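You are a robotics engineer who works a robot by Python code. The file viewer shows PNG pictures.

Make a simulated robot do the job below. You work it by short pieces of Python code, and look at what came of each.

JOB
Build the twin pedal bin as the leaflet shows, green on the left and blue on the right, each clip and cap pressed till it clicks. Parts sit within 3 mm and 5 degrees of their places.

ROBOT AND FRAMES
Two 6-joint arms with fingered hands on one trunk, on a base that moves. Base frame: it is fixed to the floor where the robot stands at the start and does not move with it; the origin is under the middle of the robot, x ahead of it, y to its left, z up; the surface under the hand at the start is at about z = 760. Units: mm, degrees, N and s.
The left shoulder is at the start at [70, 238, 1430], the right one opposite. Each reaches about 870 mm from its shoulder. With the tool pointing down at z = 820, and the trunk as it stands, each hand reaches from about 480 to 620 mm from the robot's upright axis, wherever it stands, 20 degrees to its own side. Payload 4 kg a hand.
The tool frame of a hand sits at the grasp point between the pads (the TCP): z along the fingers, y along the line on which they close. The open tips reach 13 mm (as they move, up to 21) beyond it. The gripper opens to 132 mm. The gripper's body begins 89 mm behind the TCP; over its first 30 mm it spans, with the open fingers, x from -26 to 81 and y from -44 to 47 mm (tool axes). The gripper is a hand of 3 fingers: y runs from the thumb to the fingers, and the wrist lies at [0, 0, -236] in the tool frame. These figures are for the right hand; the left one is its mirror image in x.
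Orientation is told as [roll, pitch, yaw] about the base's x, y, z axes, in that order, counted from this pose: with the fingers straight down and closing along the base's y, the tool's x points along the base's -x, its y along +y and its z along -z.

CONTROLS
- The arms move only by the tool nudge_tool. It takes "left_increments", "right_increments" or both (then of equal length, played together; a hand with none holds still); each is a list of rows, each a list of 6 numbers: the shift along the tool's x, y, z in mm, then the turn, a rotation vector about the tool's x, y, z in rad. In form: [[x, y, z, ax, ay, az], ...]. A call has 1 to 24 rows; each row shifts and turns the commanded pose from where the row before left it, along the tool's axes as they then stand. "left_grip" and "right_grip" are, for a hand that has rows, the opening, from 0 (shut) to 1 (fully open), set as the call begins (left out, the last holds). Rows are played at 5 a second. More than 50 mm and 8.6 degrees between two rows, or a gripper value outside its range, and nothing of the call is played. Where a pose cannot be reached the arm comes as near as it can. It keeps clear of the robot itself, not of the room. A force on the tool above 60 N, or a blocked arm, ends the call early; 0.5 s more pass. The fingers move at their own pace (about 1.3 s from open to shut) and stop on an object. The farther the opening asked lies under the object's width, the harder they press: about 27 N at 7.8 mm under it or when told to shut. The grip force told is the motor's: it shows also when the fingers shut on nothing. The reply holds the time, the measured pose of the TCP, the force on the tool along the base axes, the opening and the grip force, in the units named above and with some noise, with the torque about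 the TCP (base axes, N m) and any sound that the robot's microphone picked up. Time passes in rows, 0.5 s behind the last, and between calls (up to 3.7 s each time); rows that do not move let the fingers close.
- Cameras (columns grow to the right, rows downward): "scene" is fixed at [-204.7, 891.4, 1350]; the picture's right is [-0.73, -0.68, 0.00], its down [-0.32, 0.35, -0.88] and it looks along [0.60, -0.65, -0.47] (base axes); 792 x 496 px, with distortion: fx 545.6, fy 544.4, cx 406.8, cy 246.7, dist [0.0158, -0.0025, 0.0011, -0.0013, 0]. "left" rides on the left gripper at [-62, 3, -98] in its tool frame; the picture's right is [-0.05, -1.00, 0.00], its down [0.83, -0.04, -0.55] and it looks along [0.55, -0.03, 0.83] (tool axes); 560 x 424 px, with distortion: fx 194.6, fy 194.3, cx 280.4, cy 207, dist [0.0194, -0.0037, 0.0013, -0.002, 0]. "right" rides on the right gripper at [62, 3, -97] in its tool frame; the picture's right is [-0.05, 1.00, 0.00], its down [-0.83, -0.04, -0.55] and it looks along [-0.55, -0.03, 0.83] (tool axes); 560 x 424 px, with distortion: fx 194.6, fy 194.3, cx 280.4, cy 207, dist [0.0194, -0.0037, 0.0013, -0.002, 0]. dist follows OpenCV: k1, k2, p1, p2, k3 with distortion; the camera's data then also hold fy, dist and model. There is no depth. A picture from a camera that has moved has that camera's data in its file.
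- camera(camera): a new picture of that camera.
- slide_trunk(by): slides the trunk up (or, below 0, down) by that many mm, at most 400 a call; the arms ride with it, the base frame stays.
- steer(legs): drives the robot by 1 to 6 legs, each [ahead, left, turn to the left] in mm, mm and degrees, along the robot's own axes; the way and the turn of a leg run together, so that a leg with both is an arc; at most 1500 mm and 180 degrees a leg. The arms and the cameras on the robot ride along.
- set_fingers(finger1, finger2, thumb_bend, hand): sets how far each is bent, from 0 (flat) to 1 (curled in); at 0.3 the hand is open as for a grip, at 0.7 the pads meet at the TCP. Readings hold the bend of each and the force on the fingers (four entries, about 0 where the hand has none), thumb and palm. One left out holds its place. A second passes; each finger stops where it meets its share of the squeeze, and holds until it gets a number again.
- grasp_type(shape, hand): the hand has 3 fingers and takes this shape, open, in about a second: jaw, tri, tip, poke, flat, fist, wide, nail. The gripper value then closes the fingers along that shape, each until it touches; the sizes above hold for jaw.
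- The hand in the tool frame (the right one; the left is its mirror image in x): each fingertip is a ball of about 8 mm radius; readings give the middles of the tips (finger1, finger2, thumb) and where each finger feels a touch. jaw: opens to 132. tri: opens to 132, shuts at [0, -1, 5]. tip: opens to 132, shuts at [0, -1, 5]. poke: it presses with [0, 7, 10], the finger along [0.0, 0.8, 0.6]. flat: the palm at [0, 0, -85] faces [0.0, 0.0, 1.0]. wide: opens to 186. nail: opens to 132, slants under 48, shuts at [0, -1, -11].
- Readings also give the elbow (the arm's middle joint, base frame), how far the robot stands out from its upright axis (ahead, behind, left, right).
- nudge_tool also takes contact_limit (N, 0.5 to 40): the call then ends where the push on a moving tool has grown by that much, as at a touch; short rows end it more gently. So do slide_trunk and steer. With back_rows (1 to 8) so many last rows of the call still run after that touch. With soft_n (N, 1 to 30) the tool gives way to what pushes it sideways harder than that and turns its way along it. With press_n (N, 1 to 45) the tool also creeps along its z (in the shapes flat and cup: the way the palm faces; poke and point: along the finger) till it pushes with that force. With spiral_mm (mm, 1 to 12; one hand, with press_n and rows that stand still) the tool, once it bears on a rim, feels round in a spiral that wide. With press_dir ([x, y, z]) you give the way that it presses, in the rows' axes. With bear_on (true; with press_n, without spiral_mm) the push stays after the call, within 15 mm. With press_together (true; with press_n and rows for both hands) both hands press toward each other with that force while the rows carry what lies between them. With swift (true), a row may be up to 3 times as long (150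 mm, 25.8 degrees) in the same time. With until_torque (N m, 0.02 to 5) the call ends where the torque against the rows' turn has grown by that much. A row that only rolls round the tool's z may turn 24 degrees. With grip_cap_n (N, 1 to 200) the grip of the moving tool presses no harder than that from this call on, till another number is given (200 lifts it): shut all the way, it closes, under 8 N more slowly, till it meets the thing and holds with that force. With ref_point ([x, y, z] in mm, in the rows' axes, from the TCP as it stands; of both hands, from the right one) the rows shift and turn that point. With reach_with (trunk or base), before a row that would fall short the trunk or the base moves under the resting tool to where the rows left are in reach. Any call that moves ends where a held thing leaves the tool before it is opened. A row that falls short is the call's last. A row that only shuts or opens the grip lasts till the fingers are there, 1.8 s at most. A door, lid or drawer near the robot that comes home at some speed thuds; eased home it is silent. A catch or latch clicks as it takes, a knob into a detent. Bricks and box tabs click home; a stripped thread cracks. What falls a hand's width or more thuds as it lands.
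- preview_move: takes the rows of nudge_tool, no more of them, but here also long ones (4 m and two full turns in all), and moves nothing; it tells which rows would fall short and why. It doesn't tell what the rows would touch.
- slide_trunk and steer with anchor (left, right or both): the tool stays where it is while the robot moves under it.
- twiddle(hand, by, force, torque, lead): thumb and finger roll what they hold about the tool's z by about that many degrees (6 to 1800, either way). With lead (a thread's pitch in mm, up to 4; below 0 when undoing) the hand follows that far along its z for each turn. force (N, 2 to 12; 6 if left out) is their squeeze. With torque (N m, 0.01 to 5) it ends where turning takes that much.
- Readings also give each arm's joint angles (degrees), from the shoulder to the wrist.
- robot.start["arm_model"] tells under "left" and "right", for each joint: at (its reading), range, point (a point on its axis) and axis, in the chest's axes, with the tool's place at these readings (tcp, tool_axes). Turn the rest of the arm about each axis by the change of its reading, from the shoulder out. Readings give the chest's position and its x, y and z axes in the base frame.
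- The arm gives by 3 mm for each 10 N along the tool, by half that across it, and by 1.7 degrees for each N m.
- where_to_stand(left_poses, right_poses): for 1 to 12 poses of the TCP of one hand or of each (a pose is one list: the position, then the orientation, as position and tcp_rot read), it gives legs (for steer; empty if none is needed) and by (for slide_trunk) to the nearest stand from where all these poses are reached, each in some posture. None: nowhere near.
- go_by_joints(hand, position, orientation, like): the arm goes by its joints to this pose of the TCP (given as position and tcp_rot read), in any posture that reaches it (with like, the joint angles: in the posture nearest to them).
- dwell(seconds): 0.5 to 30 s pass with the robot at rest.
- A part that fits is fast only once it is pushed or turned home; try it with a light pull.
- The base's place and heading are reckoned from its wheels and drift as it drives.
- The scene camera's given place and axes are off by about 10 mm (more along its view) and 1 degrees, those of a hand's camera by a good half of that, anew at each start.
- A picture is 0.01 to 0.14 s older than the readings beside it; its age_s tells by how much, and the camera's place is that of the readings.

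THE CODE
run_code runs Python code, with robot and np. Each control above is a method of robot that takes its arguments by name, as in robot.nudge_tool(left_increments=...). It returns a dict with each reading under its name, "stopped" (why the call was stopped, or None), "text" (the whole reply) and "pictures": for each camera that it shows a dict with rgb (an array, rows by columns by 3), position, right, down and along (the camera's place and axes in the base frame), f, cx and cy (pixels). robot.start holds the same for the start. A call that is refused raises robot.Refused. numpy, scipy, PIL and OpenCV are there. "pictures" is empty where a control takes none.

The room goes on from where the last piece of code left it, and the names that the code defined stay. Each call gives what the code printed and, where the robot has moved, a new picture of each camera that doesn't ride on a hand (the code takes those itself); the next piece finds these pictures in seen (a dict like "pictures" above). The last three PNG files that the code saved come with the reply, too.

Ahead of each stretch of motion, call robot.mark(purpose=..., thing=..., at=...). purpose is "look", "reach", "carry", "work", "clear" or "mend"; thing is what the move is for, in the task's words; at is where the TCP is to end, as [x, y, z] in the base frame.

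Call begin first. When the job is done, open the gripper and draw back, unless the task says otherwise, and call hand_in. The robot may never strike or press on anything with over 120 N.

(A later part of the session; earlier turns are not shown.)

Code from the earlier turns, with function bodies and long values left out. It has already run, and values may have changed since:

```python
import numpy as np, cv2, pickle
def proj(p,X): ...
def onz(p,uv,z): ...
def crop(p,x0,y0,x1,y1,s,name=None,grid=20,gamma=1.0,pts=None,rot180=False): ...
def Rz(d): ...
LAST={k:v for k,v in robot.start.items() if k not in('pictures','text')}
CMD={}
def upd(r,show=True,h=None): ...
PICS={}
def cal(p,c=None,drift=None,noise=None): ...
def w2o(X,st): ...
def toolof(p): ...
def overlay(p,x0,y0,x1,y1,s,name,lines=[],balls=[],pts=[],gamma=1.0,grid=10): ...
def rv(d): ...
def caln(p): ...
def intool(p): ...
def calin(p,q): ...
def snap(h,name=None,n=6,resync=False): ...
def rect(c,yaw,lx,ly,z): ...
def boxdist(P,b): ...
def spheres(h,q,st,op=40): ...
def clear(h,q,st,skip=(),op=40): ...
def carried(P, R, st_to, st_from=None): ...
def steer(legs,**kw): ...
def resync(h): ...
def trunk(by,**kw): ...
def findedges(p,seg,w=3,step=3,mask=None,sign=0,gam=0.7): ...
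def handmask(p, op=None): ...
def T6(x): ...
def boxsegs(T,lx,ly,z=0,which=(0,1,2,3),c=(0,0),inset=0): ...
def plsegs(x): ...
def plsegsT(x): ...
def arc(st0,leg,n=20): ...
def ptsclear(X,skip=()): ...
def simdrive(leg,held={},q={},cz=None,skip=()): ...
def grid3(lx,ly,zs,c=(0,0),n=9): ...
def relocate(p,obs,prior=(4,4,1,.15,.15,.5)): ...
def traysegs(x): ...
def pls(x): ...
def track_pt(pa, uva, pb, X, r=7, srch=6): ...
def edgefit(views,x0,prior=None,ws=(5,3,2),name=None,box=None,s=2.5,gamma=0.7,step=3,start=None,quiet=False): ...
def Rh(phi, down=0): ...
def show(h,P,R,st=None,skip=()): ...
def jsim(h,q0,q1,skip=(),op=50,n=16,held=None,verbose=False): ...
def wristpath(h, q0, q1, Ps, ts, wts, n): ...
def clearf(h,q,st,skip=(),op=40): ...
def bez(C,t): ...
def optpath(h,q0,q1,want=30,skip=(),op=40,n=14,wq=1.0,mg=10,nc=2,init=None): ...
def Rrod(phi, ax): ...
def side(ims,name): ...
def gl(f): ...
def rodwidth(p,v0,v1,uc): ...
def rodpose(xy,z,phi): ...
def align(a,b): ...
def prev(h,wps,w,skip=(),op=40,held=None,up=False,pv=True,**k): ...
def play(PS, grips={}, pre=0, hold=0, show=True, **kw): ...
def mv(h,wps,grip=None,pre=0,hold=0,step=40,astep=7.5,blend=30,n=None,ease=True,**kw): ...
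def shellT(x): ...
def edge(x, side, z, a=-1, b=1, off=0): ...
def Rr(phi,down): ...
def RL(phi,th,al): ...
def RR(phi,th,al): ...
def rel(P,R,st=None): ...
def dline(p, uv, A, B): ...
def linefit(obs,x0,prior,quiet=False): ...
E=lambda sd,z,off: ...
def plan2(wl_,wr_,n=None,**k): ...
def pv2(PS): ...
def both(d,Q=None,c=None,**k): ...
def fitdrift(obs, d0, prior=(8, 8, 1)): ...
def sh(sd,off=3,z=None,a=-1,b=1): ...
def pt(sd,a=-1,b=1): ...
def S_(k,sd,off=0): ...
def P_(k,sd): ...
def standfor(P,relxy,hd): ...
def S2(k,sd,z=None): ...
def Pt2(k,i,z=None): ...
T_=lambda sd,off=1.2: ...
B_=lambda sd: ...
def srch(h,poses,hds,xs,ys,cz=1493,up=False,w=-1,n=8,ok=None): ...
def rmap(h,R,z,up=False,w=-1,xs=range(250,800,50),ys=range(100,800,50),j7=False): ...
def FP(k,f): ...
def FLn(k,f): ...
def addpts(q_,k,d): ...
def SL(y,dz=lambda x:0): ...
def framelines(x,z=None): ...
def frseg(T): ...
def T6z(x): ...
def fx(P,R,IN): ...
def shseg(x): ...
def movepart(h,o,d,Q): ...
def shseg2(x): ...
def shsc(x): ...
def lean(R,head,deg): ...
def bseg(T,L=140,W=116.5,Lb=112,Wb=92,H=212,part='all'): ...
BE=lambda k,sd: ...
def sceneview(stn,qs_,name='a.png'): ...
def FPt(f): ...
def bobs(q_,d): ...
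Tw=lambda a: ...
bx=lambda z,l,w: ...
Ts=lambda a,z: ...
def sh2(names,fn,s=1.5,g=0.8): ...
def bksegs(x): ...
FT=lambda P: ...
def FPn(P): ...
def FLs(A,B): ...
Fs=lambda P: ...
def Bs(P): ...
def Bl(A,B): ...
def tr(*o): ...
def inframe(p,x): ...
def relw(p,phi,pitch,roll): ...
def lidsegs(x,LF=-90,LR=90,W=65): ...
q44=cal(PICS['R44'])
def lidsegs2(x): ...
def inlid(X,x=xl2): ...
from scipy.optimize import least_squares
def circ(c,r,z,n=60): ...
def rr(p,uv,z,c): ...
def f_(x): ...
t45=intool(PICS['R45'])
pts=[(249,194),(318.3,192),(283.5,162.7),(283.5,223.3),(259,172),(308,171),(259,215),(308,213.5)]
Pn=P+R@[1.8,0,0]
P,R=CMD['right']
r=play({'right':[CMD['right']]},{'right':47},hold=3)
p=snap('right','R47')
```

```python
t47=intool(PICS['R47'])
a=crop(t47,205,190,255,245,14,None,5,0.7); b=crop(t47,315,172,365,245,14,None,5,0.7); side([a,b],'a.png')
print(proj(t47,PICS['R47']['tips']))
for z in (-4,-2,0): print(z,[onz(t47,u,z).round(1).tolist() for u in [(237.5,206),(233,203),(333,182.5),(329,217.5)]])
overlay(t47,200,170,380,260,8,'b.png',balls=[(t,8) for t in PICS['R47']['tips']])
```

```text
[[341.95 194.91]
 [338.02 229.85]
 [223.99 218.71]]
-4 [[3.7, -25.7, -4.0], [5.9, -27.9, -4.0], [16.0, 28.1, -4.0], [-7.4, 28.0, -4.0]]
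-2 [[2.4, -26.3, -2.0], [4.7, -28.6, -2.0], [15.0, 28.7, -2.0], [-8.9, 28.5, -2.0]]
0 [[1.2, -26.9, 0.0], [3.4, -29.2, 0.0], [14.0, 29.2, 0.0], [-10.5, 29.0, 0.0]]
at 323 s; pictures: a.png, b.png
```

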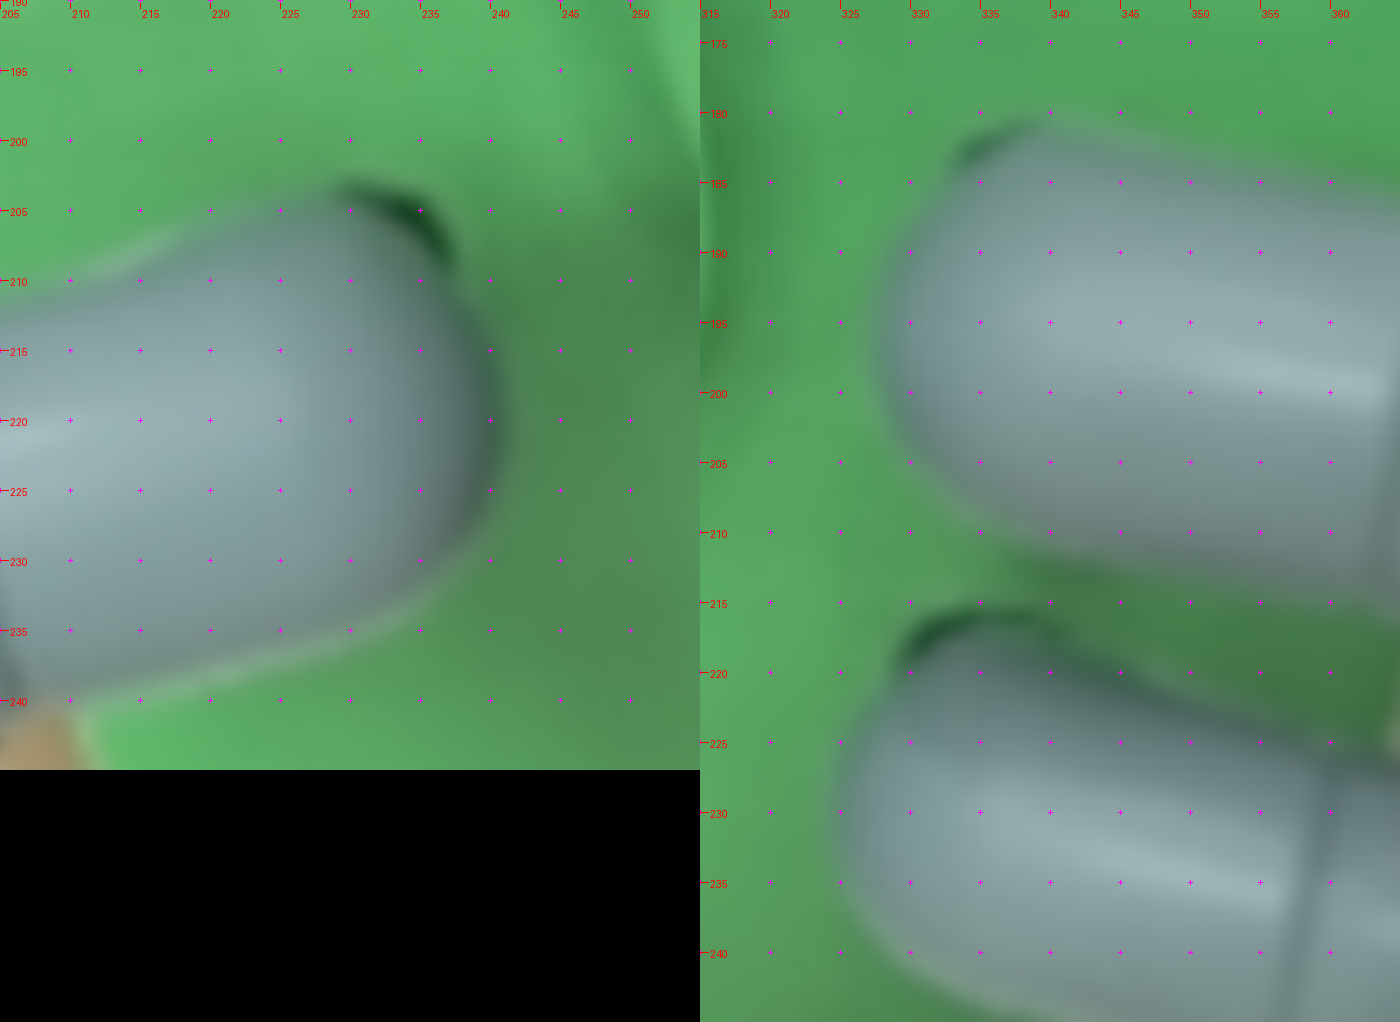

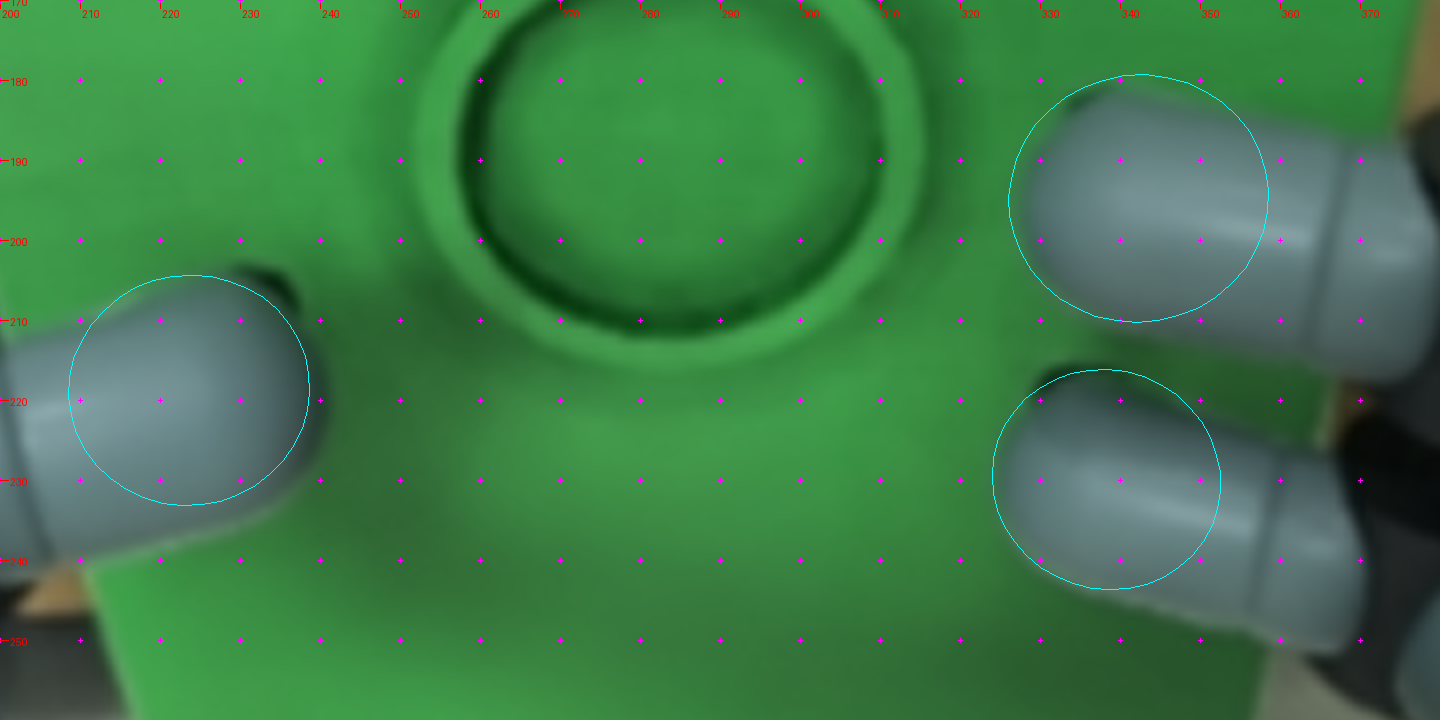

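```python
print(LAST['time'],LAST['right_shape'],LAST['right_position'],CMD['right'][0])
P,R=CMD['right']; R=rv([-0.3,-0.15,0])@R
robot.mark(purpose='reach',thing='green lid',at=[318.6,-426.4,793])
r=play({'right':[(P+[0.3,0,-d],R) for d in [8,16,20]]})
P,R=CMD['right']
r=play({'right':[(P+[0,0,-d],R) for d in [2,4,6,8,10,12]]},contact_limit=3)
r=upd(robot.dwell(seconds=0.5),False); print(r['right_mean force'],r['right_position'],r['right_fingertips'],r.get('right_touch'),r['right_finger forces'])
p=snap('right','R48'); crop(p,190,130,380,330,5,'a.png',10,gamma=0.9)
```

```text
322.6 nail [318.6, -426.9, 820.0] [ 317.75 -426.4   820.34]
right t 323.6 pos [ 319.8 -427.3  799. ] err [ 1.75 -0.9  -1.34] [ 0.1 -0.1  0.1] F [-0.8, 0.6, -0.4] M [-0.03, 0.0, 0.01] w 48.6 ff [0.1, 0.1, 0.1, 0.0, 0.0, 0.0] q [14.1, 16.5, 0.0, 47.9, 17.8, -63.6, -102.3] 
right t 325.4 pos [ 318.9 -426.4  790.3] err [ 0.85 -0.    1.96] [ 0.1 -0.2  0.1] F [0.3, -0.3, 0.1] M [0.03, 0.0, 0.0] w 44.8 ff [0.2, 0.2, 0.0, 0.0, 0.0, 0.0] q [15.1, 16.1, 0.0, 44.8, 17.7, -61.6, -103.0] 
STOPPED stopped in row 6 (right hand): the force on the tool changed by as much as was asked; the commanded pose now lies on the row's line, as far along as the tool got
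[-0.04, 0.17, 0.45] [318.5, -426.3, 790.3] [[12.2, 31.5, -11.0], [-11.5, 32.1, -10.9], [0.6, -32.4, -11.6]] [None, [-11.9, 28.2, -2.5], None] [0.2, 0.4, 0.0, 0.0, 0.1, 0.0]
R48 tool [ 319.06 -425.72  789.91] [ 0.01 -0.01  4.75] minus cmd [-0.08  0.4  -0.2 ]
at 326 s; pictures: scene, a.png
```

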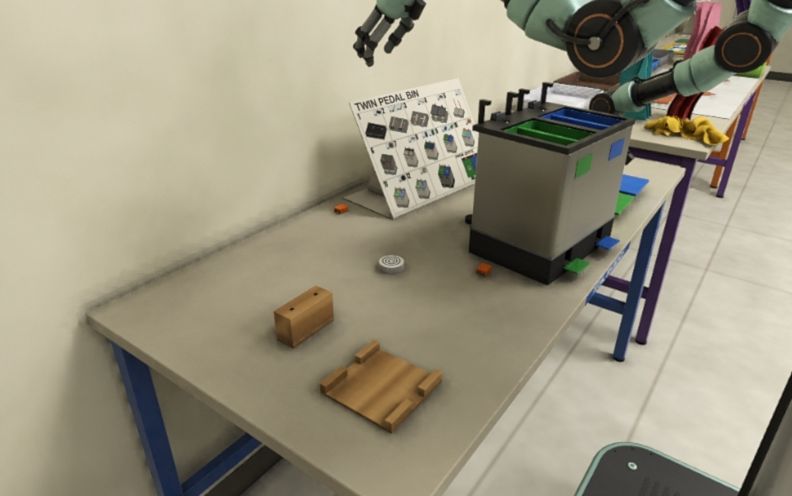

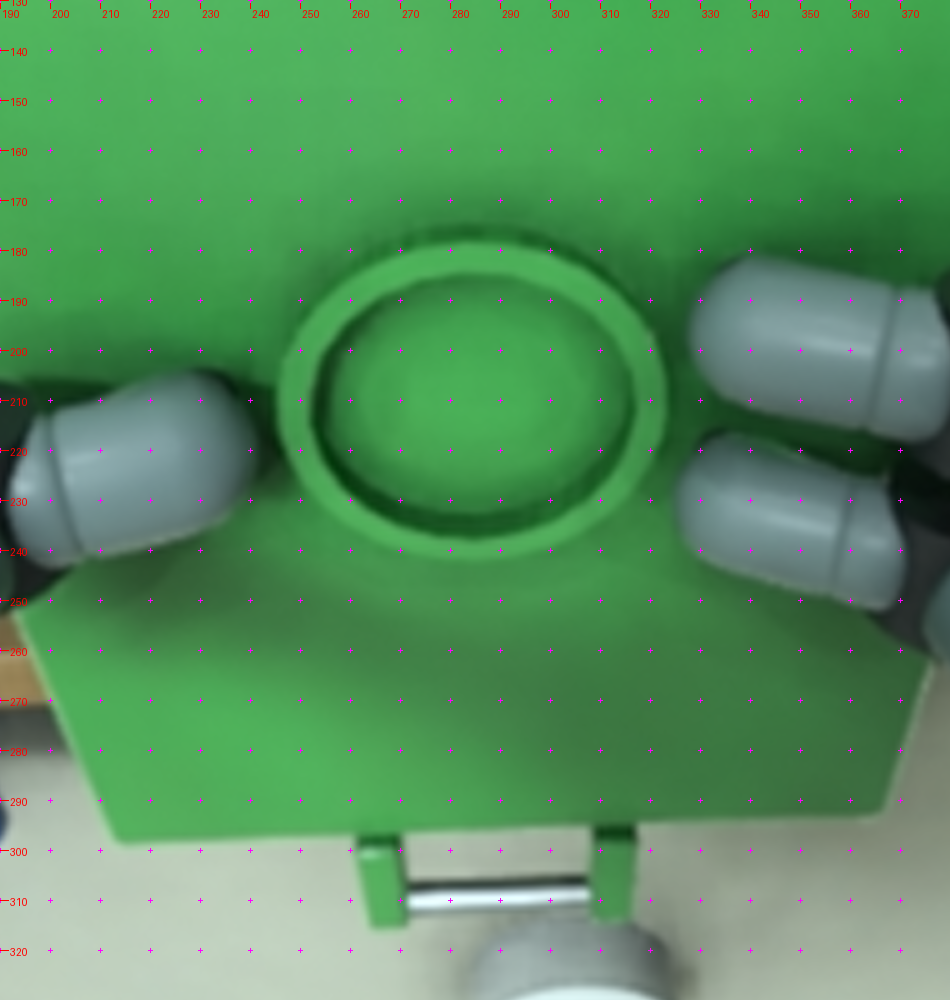

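```python
P,R=CMD['right']
r=play({'right':[(P,R)]},{'right':0},hold=7,press_n=3,grip_cap_n=15)
print(r['right_fingertips'],r['right_bend'],r['right_grasp_force'])
p=snap('right','R49'); crop(p,190,130,380,330,5,'a.png',10,gamma=0.9)
```

```text
right t 328.4 pos [ 318.4 -426.8  790.9] err [-0.74 -0.68  0.79] [-0. -0.  0.] F [-0.47, -0.27, 2.53] M [0.02, -0.01, 0.01] w 37.6 ff [1.6, 2.5, 0.1, 0.0, 3.5, 0.0] q [15.3, 16.1, 0.0, 44.4, 17.7, -61.3, -103.1] [[10.7, 20.8, -7.9], [-10.4, 20.9, -6.4], [-1.1, -21.0, -7.1]]
[[11.7, 25.5, -10.6], [-12.0, 26.8, -10.6], [0.6, -26.6, -12.9]] [0.64, 0.63, 0.46] 4.8
R49 tool [ 318.05 -425.83  790.63] [-0.14 -0.11  4.79] minus cmd [-0.18  0.48 -0.14]
at 328 s; pictures: scene, a.png
```

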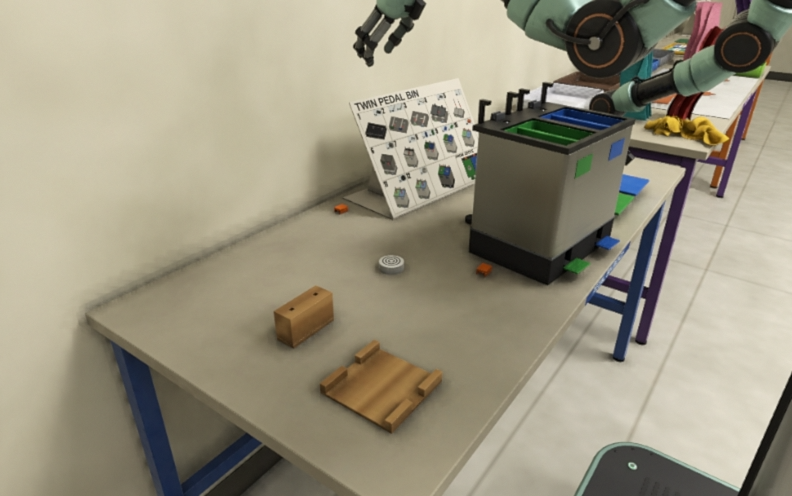

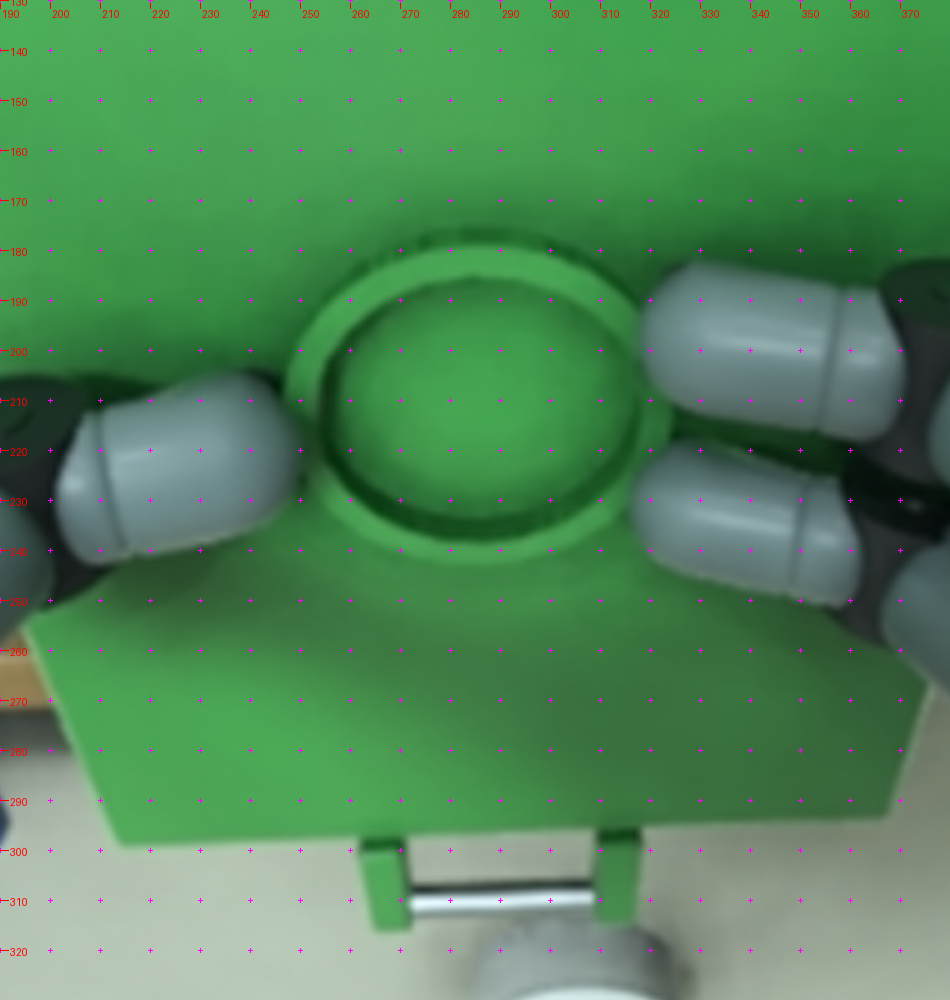

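```python
for nm,uv,z in [('tray bottom edge',(480,85),760),('tray bottom edge',(430,175),760),('tray top edge',(540,135),815),('tray top edge',(490,200),815)]:
    print(nm,inlid(onz(q44,uv,z)))
print('blue lid edge',[inlid(onz(q44,uv,792.8)).round(1) for uv in [(118,32),(150,115),(180,190)]])
print('rails',[inlid(onz(q44,uv,788)).round(1) for uv in [(165,100.5),(168,121),(400,86.5),(398,106),(417,85.5),(45,231),(50,240)]])
print(inlid(w2o(FT([0,-140,900]),12)),inlid(w2o(FT([-60,-140,900]),12)))
```

```text
tray bottom edge [-50.74 151.19 -32.43]
tray bottom edge [ 21.96 141.28 -32.43]
tray top edge [-27.72 151.18  22.57]
tray top edge [ 16.53 146.31  22.57]
blue lid edge [array([-89.1, -84.1,   0.4]), array([-48.3, -84.8,   0.4]), array([  7.9, -84.7,   0.4])]
rails [array([-55.8, -74.3,  -4.4]), array([-43.5, -77.2,  -4.4]), array([-55.3,  77.5,  -4.4]), array([-44.2,  79.3,  -4.4]), array([-55.2,  88. ,  -4.4]), array([  47.4, -230.4,   -4.4]), array([  58.9, -233.8,   -4.4])]
[ -5.38 139.61 107.57] [-64.88 147.33 107.57]
at 328 s; pictures: none, as the robot has not moved
```

```python
P,R=CMD['right']
robot.mark(purpose='mend',thing='green lid',at=[322,-426,792])
r=play({'right':[(P+R@[-4*d/32,0,0]+[0,0,d],R) for d in [2,14,32]]},{'right':47},pre=1,grip_cap_n=200)
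r=upd(robot.grasp_type(shape='wide',hand='right'),False); print(r['right_fingertips'],r['right_gripper_width'],r['right_bend'])
GW=lambda mm:mm*132/186
r=play({'right':[CMD['right']]},{'right':GW(138)},hold=2); print(r['right_fingertips'],r['right_gripper_width'],r['right_bend'])
p=snap('right','R50'); crop(p,0,0,560,424,2.4,'a.png',20,gamma=0.8)
```

```text
right t 330.5 pos [ 322.4 -425.6  820.8] err [ 0.19  0.38 -1.97] [-0.   0.1  0. ] F [0.0, -0.1, -0.2] M [-0.01, 0.04, -0.02] w 45.4 ff [0.0, 0.1, 0.0, 0.1, 0.0, 0.0] q [11.7, 17.4, 0.0, 55.6, 18.2, -68.8, -100.4] 
[[12.5, 99.7, -11.7], [-12.2, 99.2, -10.5], [-0.2, -98.8, -14.3]] 182.3 [0.05, 0.05, 0.0]
right t 333.2 pos [ 322.8 -425.2  820.8] err [ 0.59  0.78 -1.97] [0.1 0.1 0. ] F [0.05, -0.04, -0.01] M [0.01, 0.02, 0.03] w 136.4 ff [0.0, 0.0, 0.0, 0.0, 0.1, 0.0] q [11.7, 17.3, 0.0, 55.7, 18.2, -68.8, -100.4] 
[[12.6, 77.1, 3.9], [-11.7, 77.1, 3.5], [0.3, -77.6, 3.1]] 136.4 [0.28, 0.27, 0.27]
R50 tool [ 322.81 -424.71  821.48] [-0.09  0.03  4.75] minus cmd [ 0.6   1.27 -1.3 ]
at 333 s; pictures: scene, a.png
```

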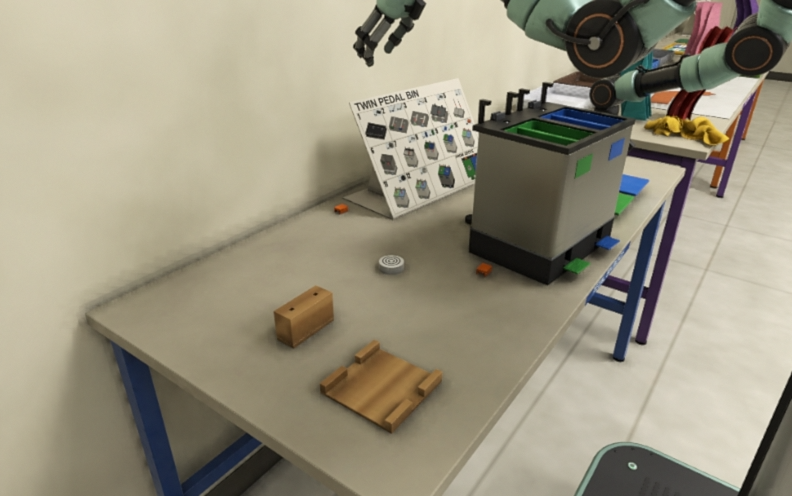

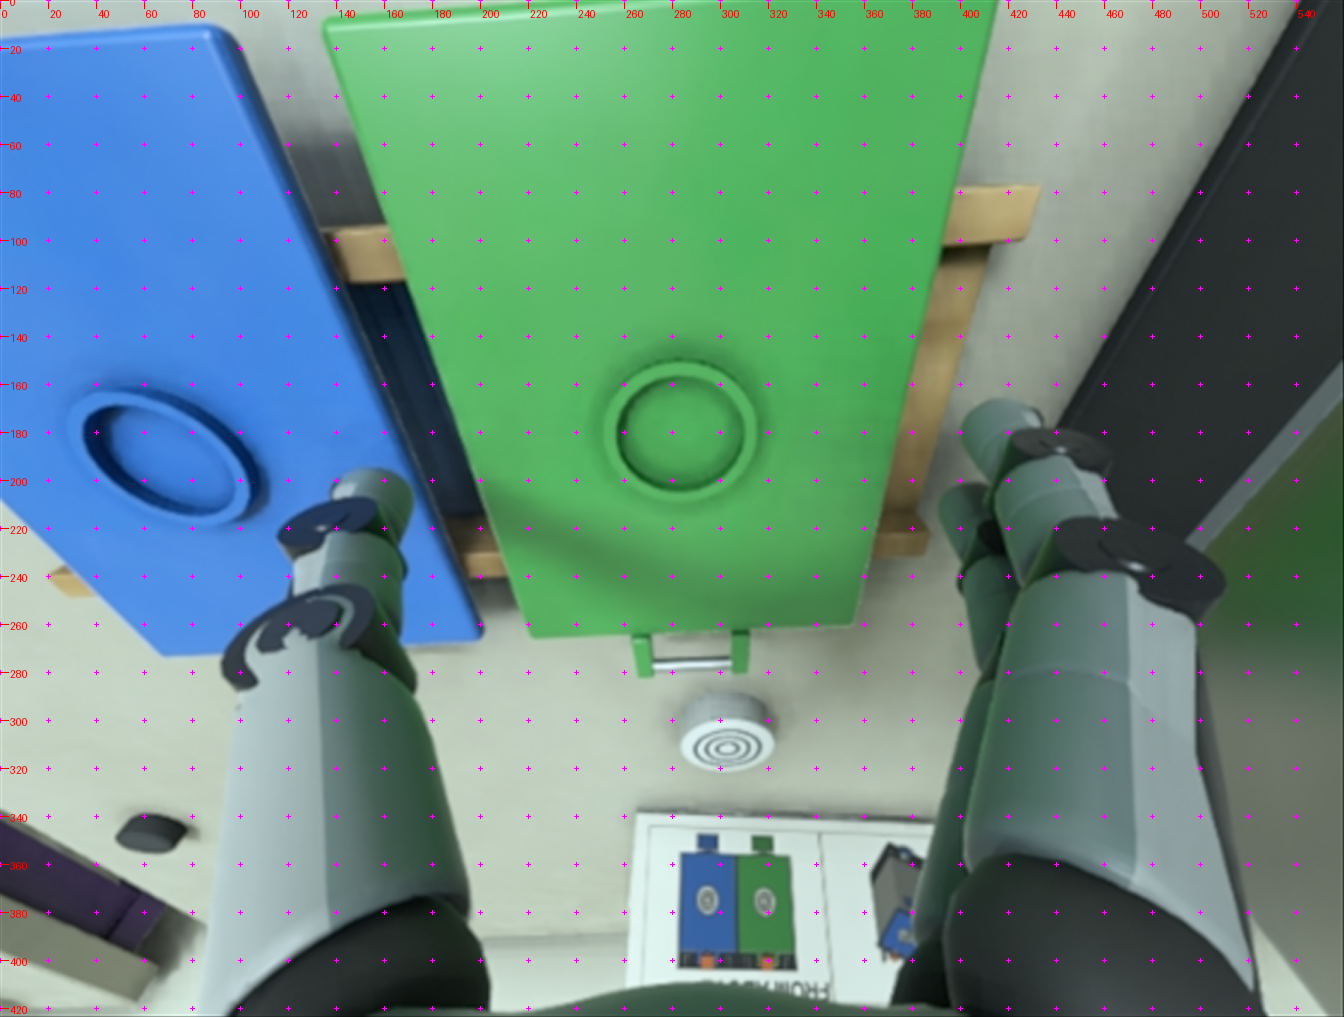

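```python
t50=intool(PICS['R50']); m50=handmask(PICS['R50']); q50=cal(PICS['R50'])
def lidsegs3(x):
    T=lambda P:Rz(x[3])@np.array(P,float)+x[:3]; LF=-90.6;LR=90.6;W=65.7
    return [(T([LF,-60,0]),T([LF,60,0])),(T([LR,28,0]),T([LR,60,0])),(T([LR,-28,0]),T([LR,-60,0])),(T([-85,W,0]),T([85,W,0])),(T([-85,-W,0]),T([85,-W,0]))]
xg=edgefit([(q50,lidsegs3,None)],[319,-425.7,792.6,4.9],prior=(5,5,1,3),name=['a.png'],box=[(100,0,440,300)],s=3.5)
Pm,Rm=toolof(PICS['R50']); print('lid centre in tool',Rm.T@(xg[:3]-Pm))
zt=(Rm.T@(xg[:3]-Pm))[2]
print('blue edge',[onz(t50,u,zt).round(1).tolist() for u in [(94,13),(135,110),(168,190),(201,263)]])
print('green edge',[onz(t50,u,zt).round(1).tolist() for u in [(134,13),(174,120),(200,203),(221,263),(400,60),(376,180),(355,259)]])
overlay(t50,100,150,480,300,4,'b.png',balls=[(t,8) for t in PICS['R50']['tips']],grid=10,gamma=0.7)
```

```text
fit [ 318.55 -424.23  791.83    5.07] +- [0.11 0.1  0.12 0.11] [(0, 0, 11, -0.0, 0.1), (0, 1, 11, 0.5, 0.5), (0, 2, 11, 0.1, 0.1), (0, 3, 69, 0.1, 0.2), (0, 4, 67, -0.3, 0.4)]
lid centre in tool [ 4.19  0.89 29.65]
blue edge [[93.2, -83.1, 29.7], [52.3, -83.5, 29.7], [-1.0, -84.3, 29.7], [-81.5, -82.2, 29.7]]
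green edge [[92.4, -64.6, 29.7], [46.0, -62.9, 29.7], [-13.5, -64.1, 29.7], [-82.7, -63.0, 29.7], [68.4, 65.3, 29.7], [-0.8, 68.1, 29.7], [-83.9, 66.1, 29.7]]
at 333 s; pictures: a.png, b.png
```

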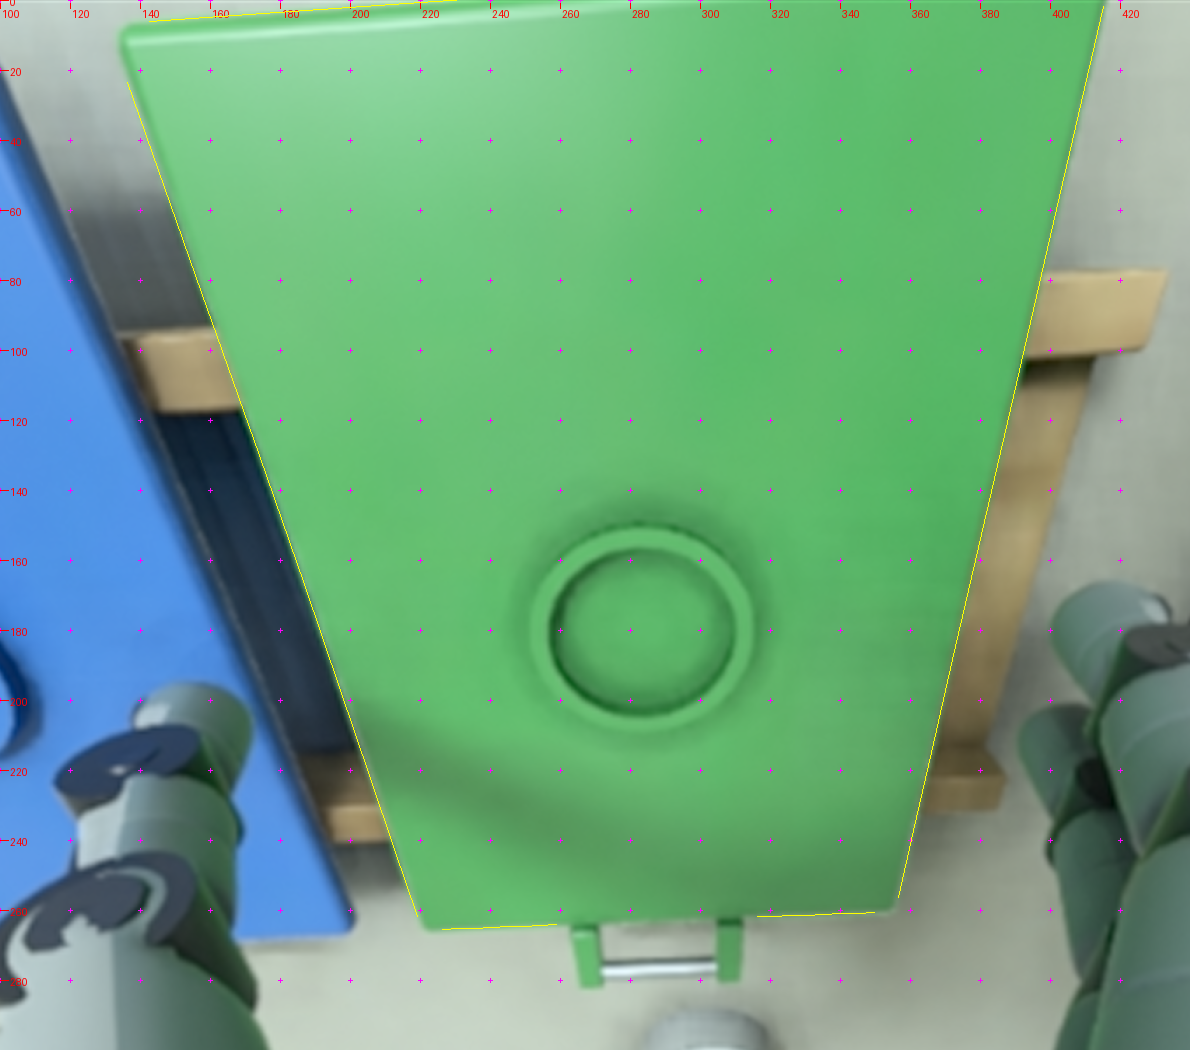

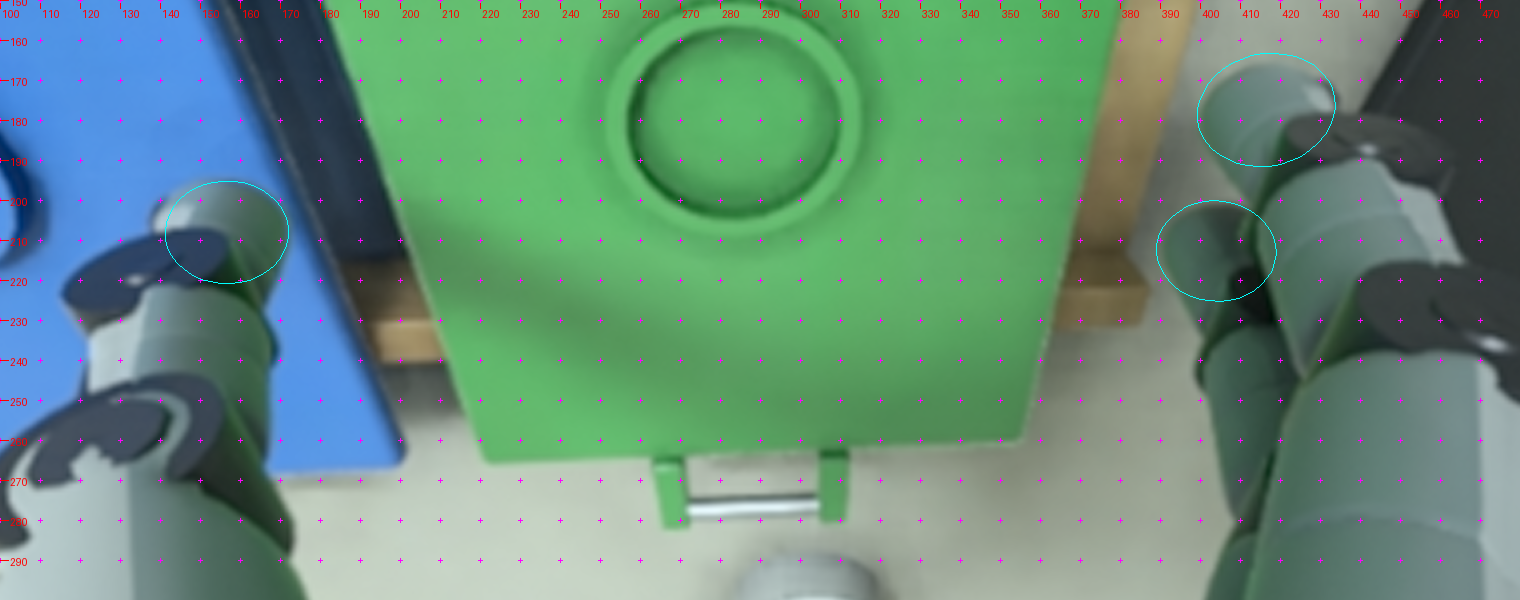

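```python
P,R=CMD['right']; Pm,Rm=toolof(PICS['R50']); R=Rz(0.3)@R
dy=R@[0,4.3,0]; dz=Pm[2]-796.0
robot.mark(purpose='reach',thing='green lid',at=list(map(float,Pm+dy-[0,0,dz])))
r=play({'right':[(P+dy*0.7-[0,0,5],R),(P+dy-[0,0,12],R)]+[(P+dy-[0,0,d],R) for d in np.linspace(15,dz,4)]},contact_limit=3,hold=2)
print(r['right_fingertips'],r.get('right_touch'))
p=snap('right','R51'); overlay(intool(p),80,130,480,330,3.5,'a.png',balls=[(t,8) for t in p['tips']],grid=10,gamma=0.7); crop(PICS['R50'],80,0,220,280,4,'b.png',10,0.55)
```

```text
right t 335.4 pos [ 321.9 -422.2  796.1] err [ 0.07 -0.5  -1.19] [0.1 0.2 0.3] F [-0.08, -0.04, 0.27] M [-0.03, -0.02, -0.03] w 137.0 ff [0.1, 0.1, 0.0, 0.0, 0.2, 0.0] q [15.1, 15.7, 0.0, 46.1, 17.1, -62.8, -102.8] 
[[12.6, 77.1, 3.9], [-11.9, 77.5, 3.9], [-0.4, -78.0, 2.3]] None
R51 tool [ 321.11 -420.99  794.93] [0.02 0.06 5.34] minus cmd [-0.72  0.71 -2.36]
at 335 s; pictures: scene, a.png, b.png
```

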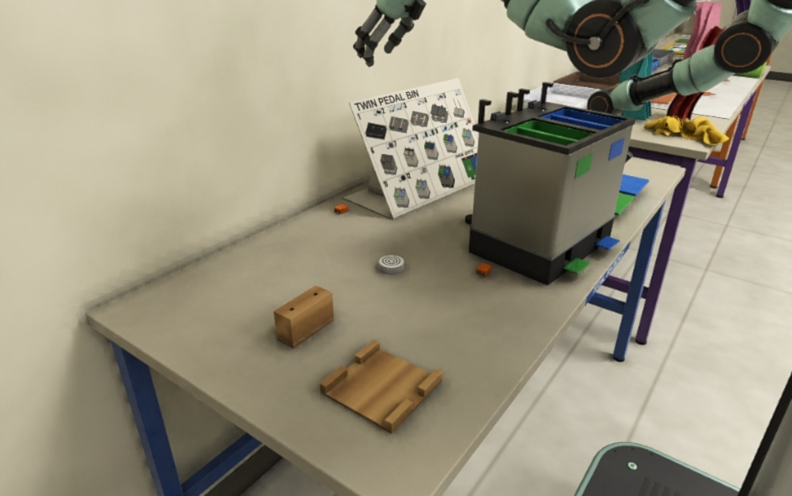

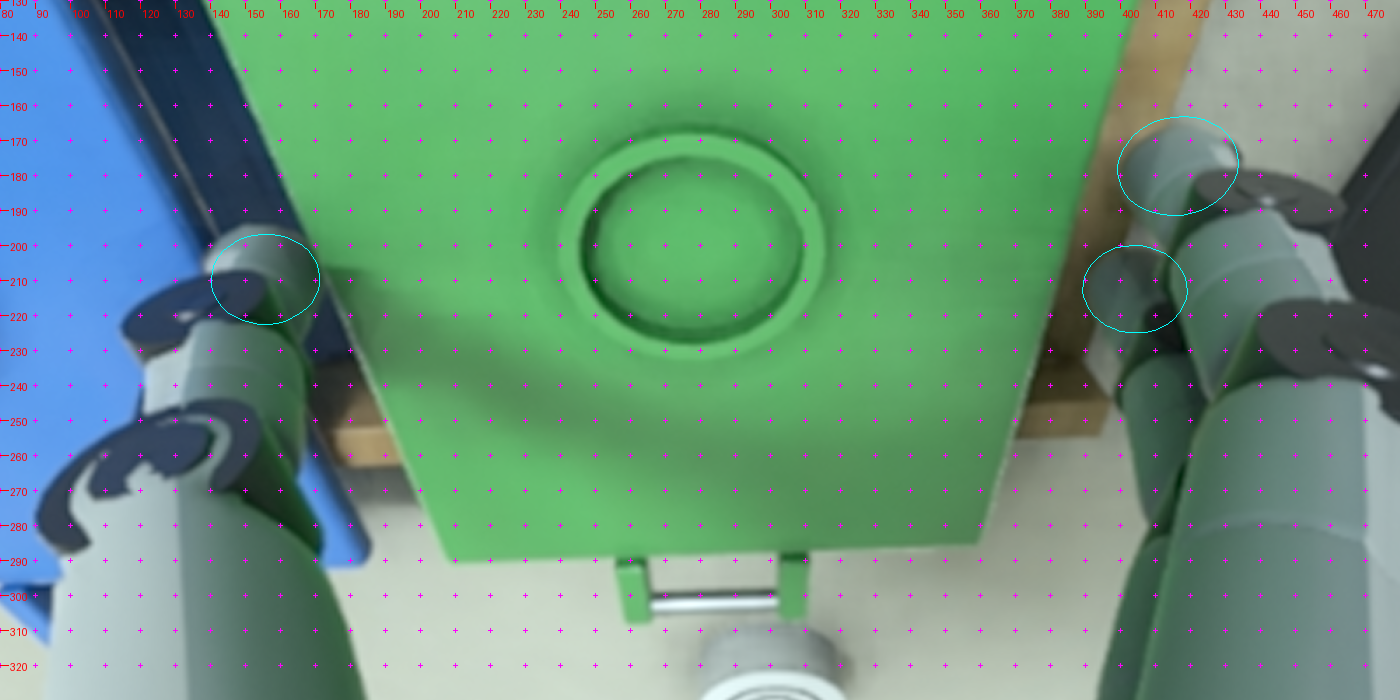

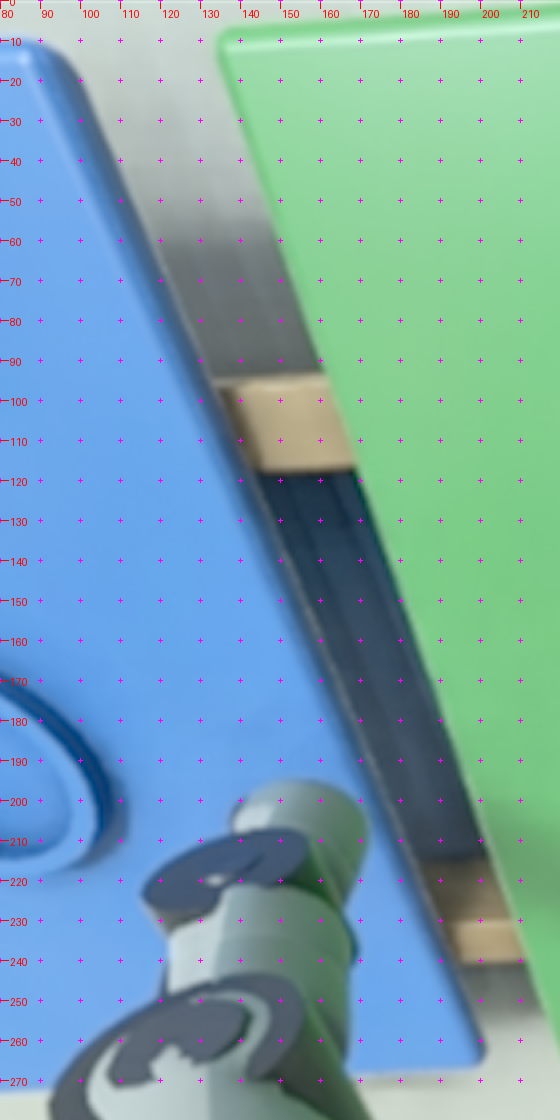

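```python
P,R=CMD['right']
r=play({'right':[(P-[0,0,0.7],R)]},{'right':0},hold=5,grip_cap_n=20)
print(r['right_fingertips'],r['right_bend'],r['right_grasp_force'])
p=snap('right','R52'); overlay(intool(p),80,130,480,330,3.5,'a.png',balls=[(t,8) for t in p['tips']],grid=10,gamma=0.7)
```

```text
right t 337.3 pos [ 320.3 -424.2  795.9] err [-1.53 -2.5  -0.69] [0.1 0.2 0.3] F [-0.23, -1.1, 2.76] M [0.02, 0.02, -0.01] w 128.2 ff [9.1, 9.4, 0.0, 0.0, 19.6, 0.0] q [15.1, 15.8, 0.0, 46.1, 17.1, -62.8, -102.8] [[12.6, 67.4, 3.7], [-11.9, 66.8, 3.0], [0.3, -65.1, 3.2]]
[[11.5, 73.1, 6.2], [-11.9, 70.8, 6.2], [0.2, -70.7, 5.0]] [0.31, 0.31, 0.32] 20.7
R52 tool [ 322.59 -422.19  795.22] [-0.02  0.08  5.3 ] minus cmd [ 0.76 -0.49 -1.37]
at 337 s; pictures: scene, a.png
```

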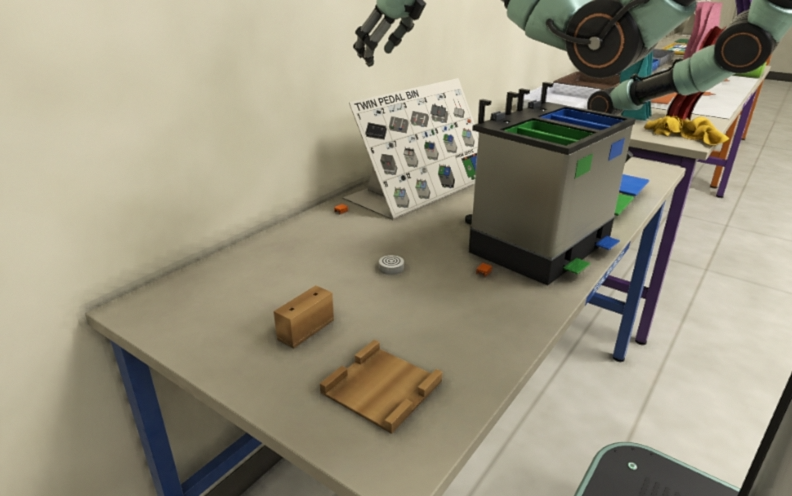

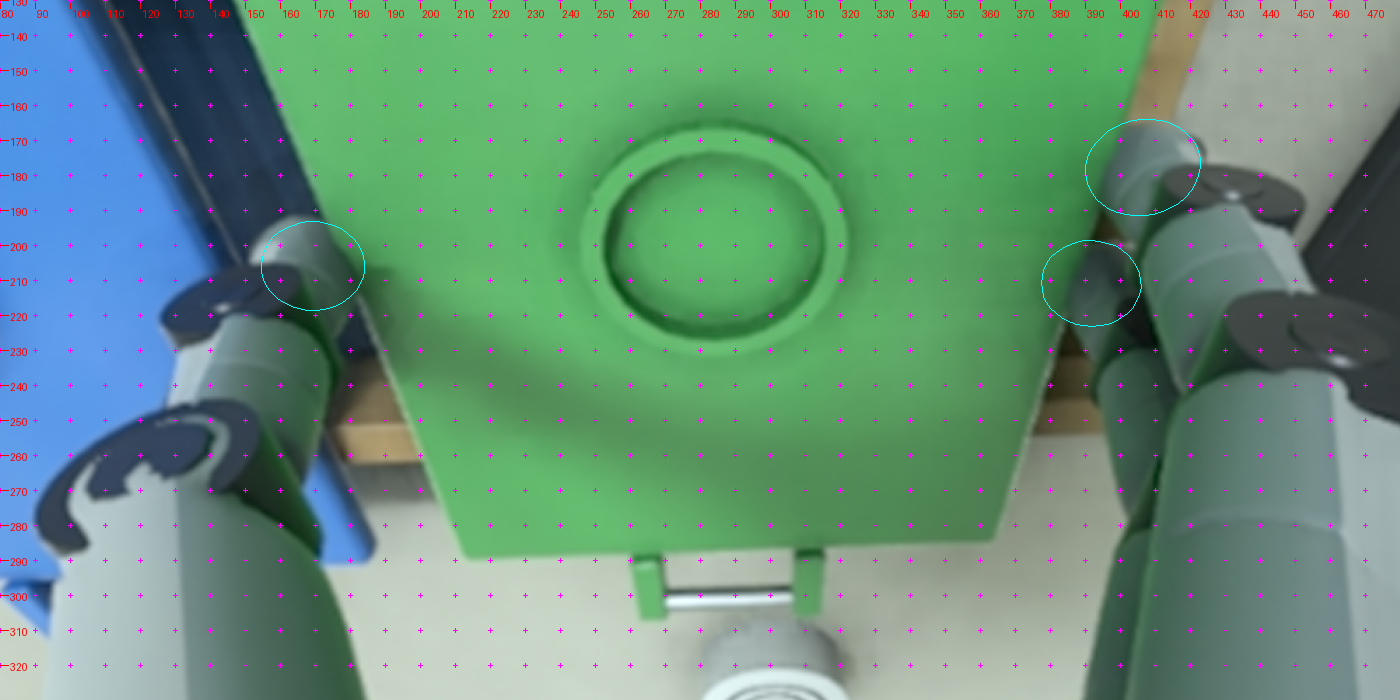

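```python
P,R=CMD['right']
robot.mark(purpose='carry',thing='green lid',at=[285,-57,1075])
r=play({'right':[(P+[0,0,d],R) for d in [3,8,16]]},hold=3)
print(r['right_fingertips'],r['right_bend'],r['right_grasp_force'])
p=snap('right','R53'); 
def lid6(x):
    T=T6z(x); LF=-90.6;LR=90.6;W=65.7
    return [(T([LR,28,0]),T([LR,60,0])),(T([LR,-28,0]),T([LR,-60,0])),(T([-85,W,0]),T([85,W,0])),(T([-85,-W,0]),T([85,-W,0]))]
side([crop(PICS[n],100,0,460,340,2.6,None,20,0.8) for n in ('R52','R53')],'a.png')
print(np.abs(PICS['R53']['rgb'][150:240,240:330].astype(float)-PICS['R52']['rgb'][150:240,240:330]).mean())
```

```text
right t 338.6 pos [ 321.7 -421.7  810.8] err [-0.13 -0.   -1.79] [0.1 0.2 0.3] F [0.07, 0.24, -0.9] M [0.01, 0.0, 0.01] w 128.2 ff [9.3, 9.9, 0.0, 0.0, 19.3, 0.0] q [12.6, 16.5, 0.0, 52.7, 17.5, -66.7, -101.3] [[12.2, 66.9, 3.7], [-12.4, 67.1, 3.0], [-0.3, -64.6, 3.7]]
[[11.5, 73.1, 6.2], [-11.9, 70.8, 6.2], [0.2, -70.7, 5.0]] [0.31, 0.31, 0.32] 19.8
R53 tool [ 320.64 -420.59  809.33] [0.12 0.16 5.29] minus cmd [-1.19  1.11 -3.26]
1.4310905641121139
at 339 s; pictures: scene, a.png
```

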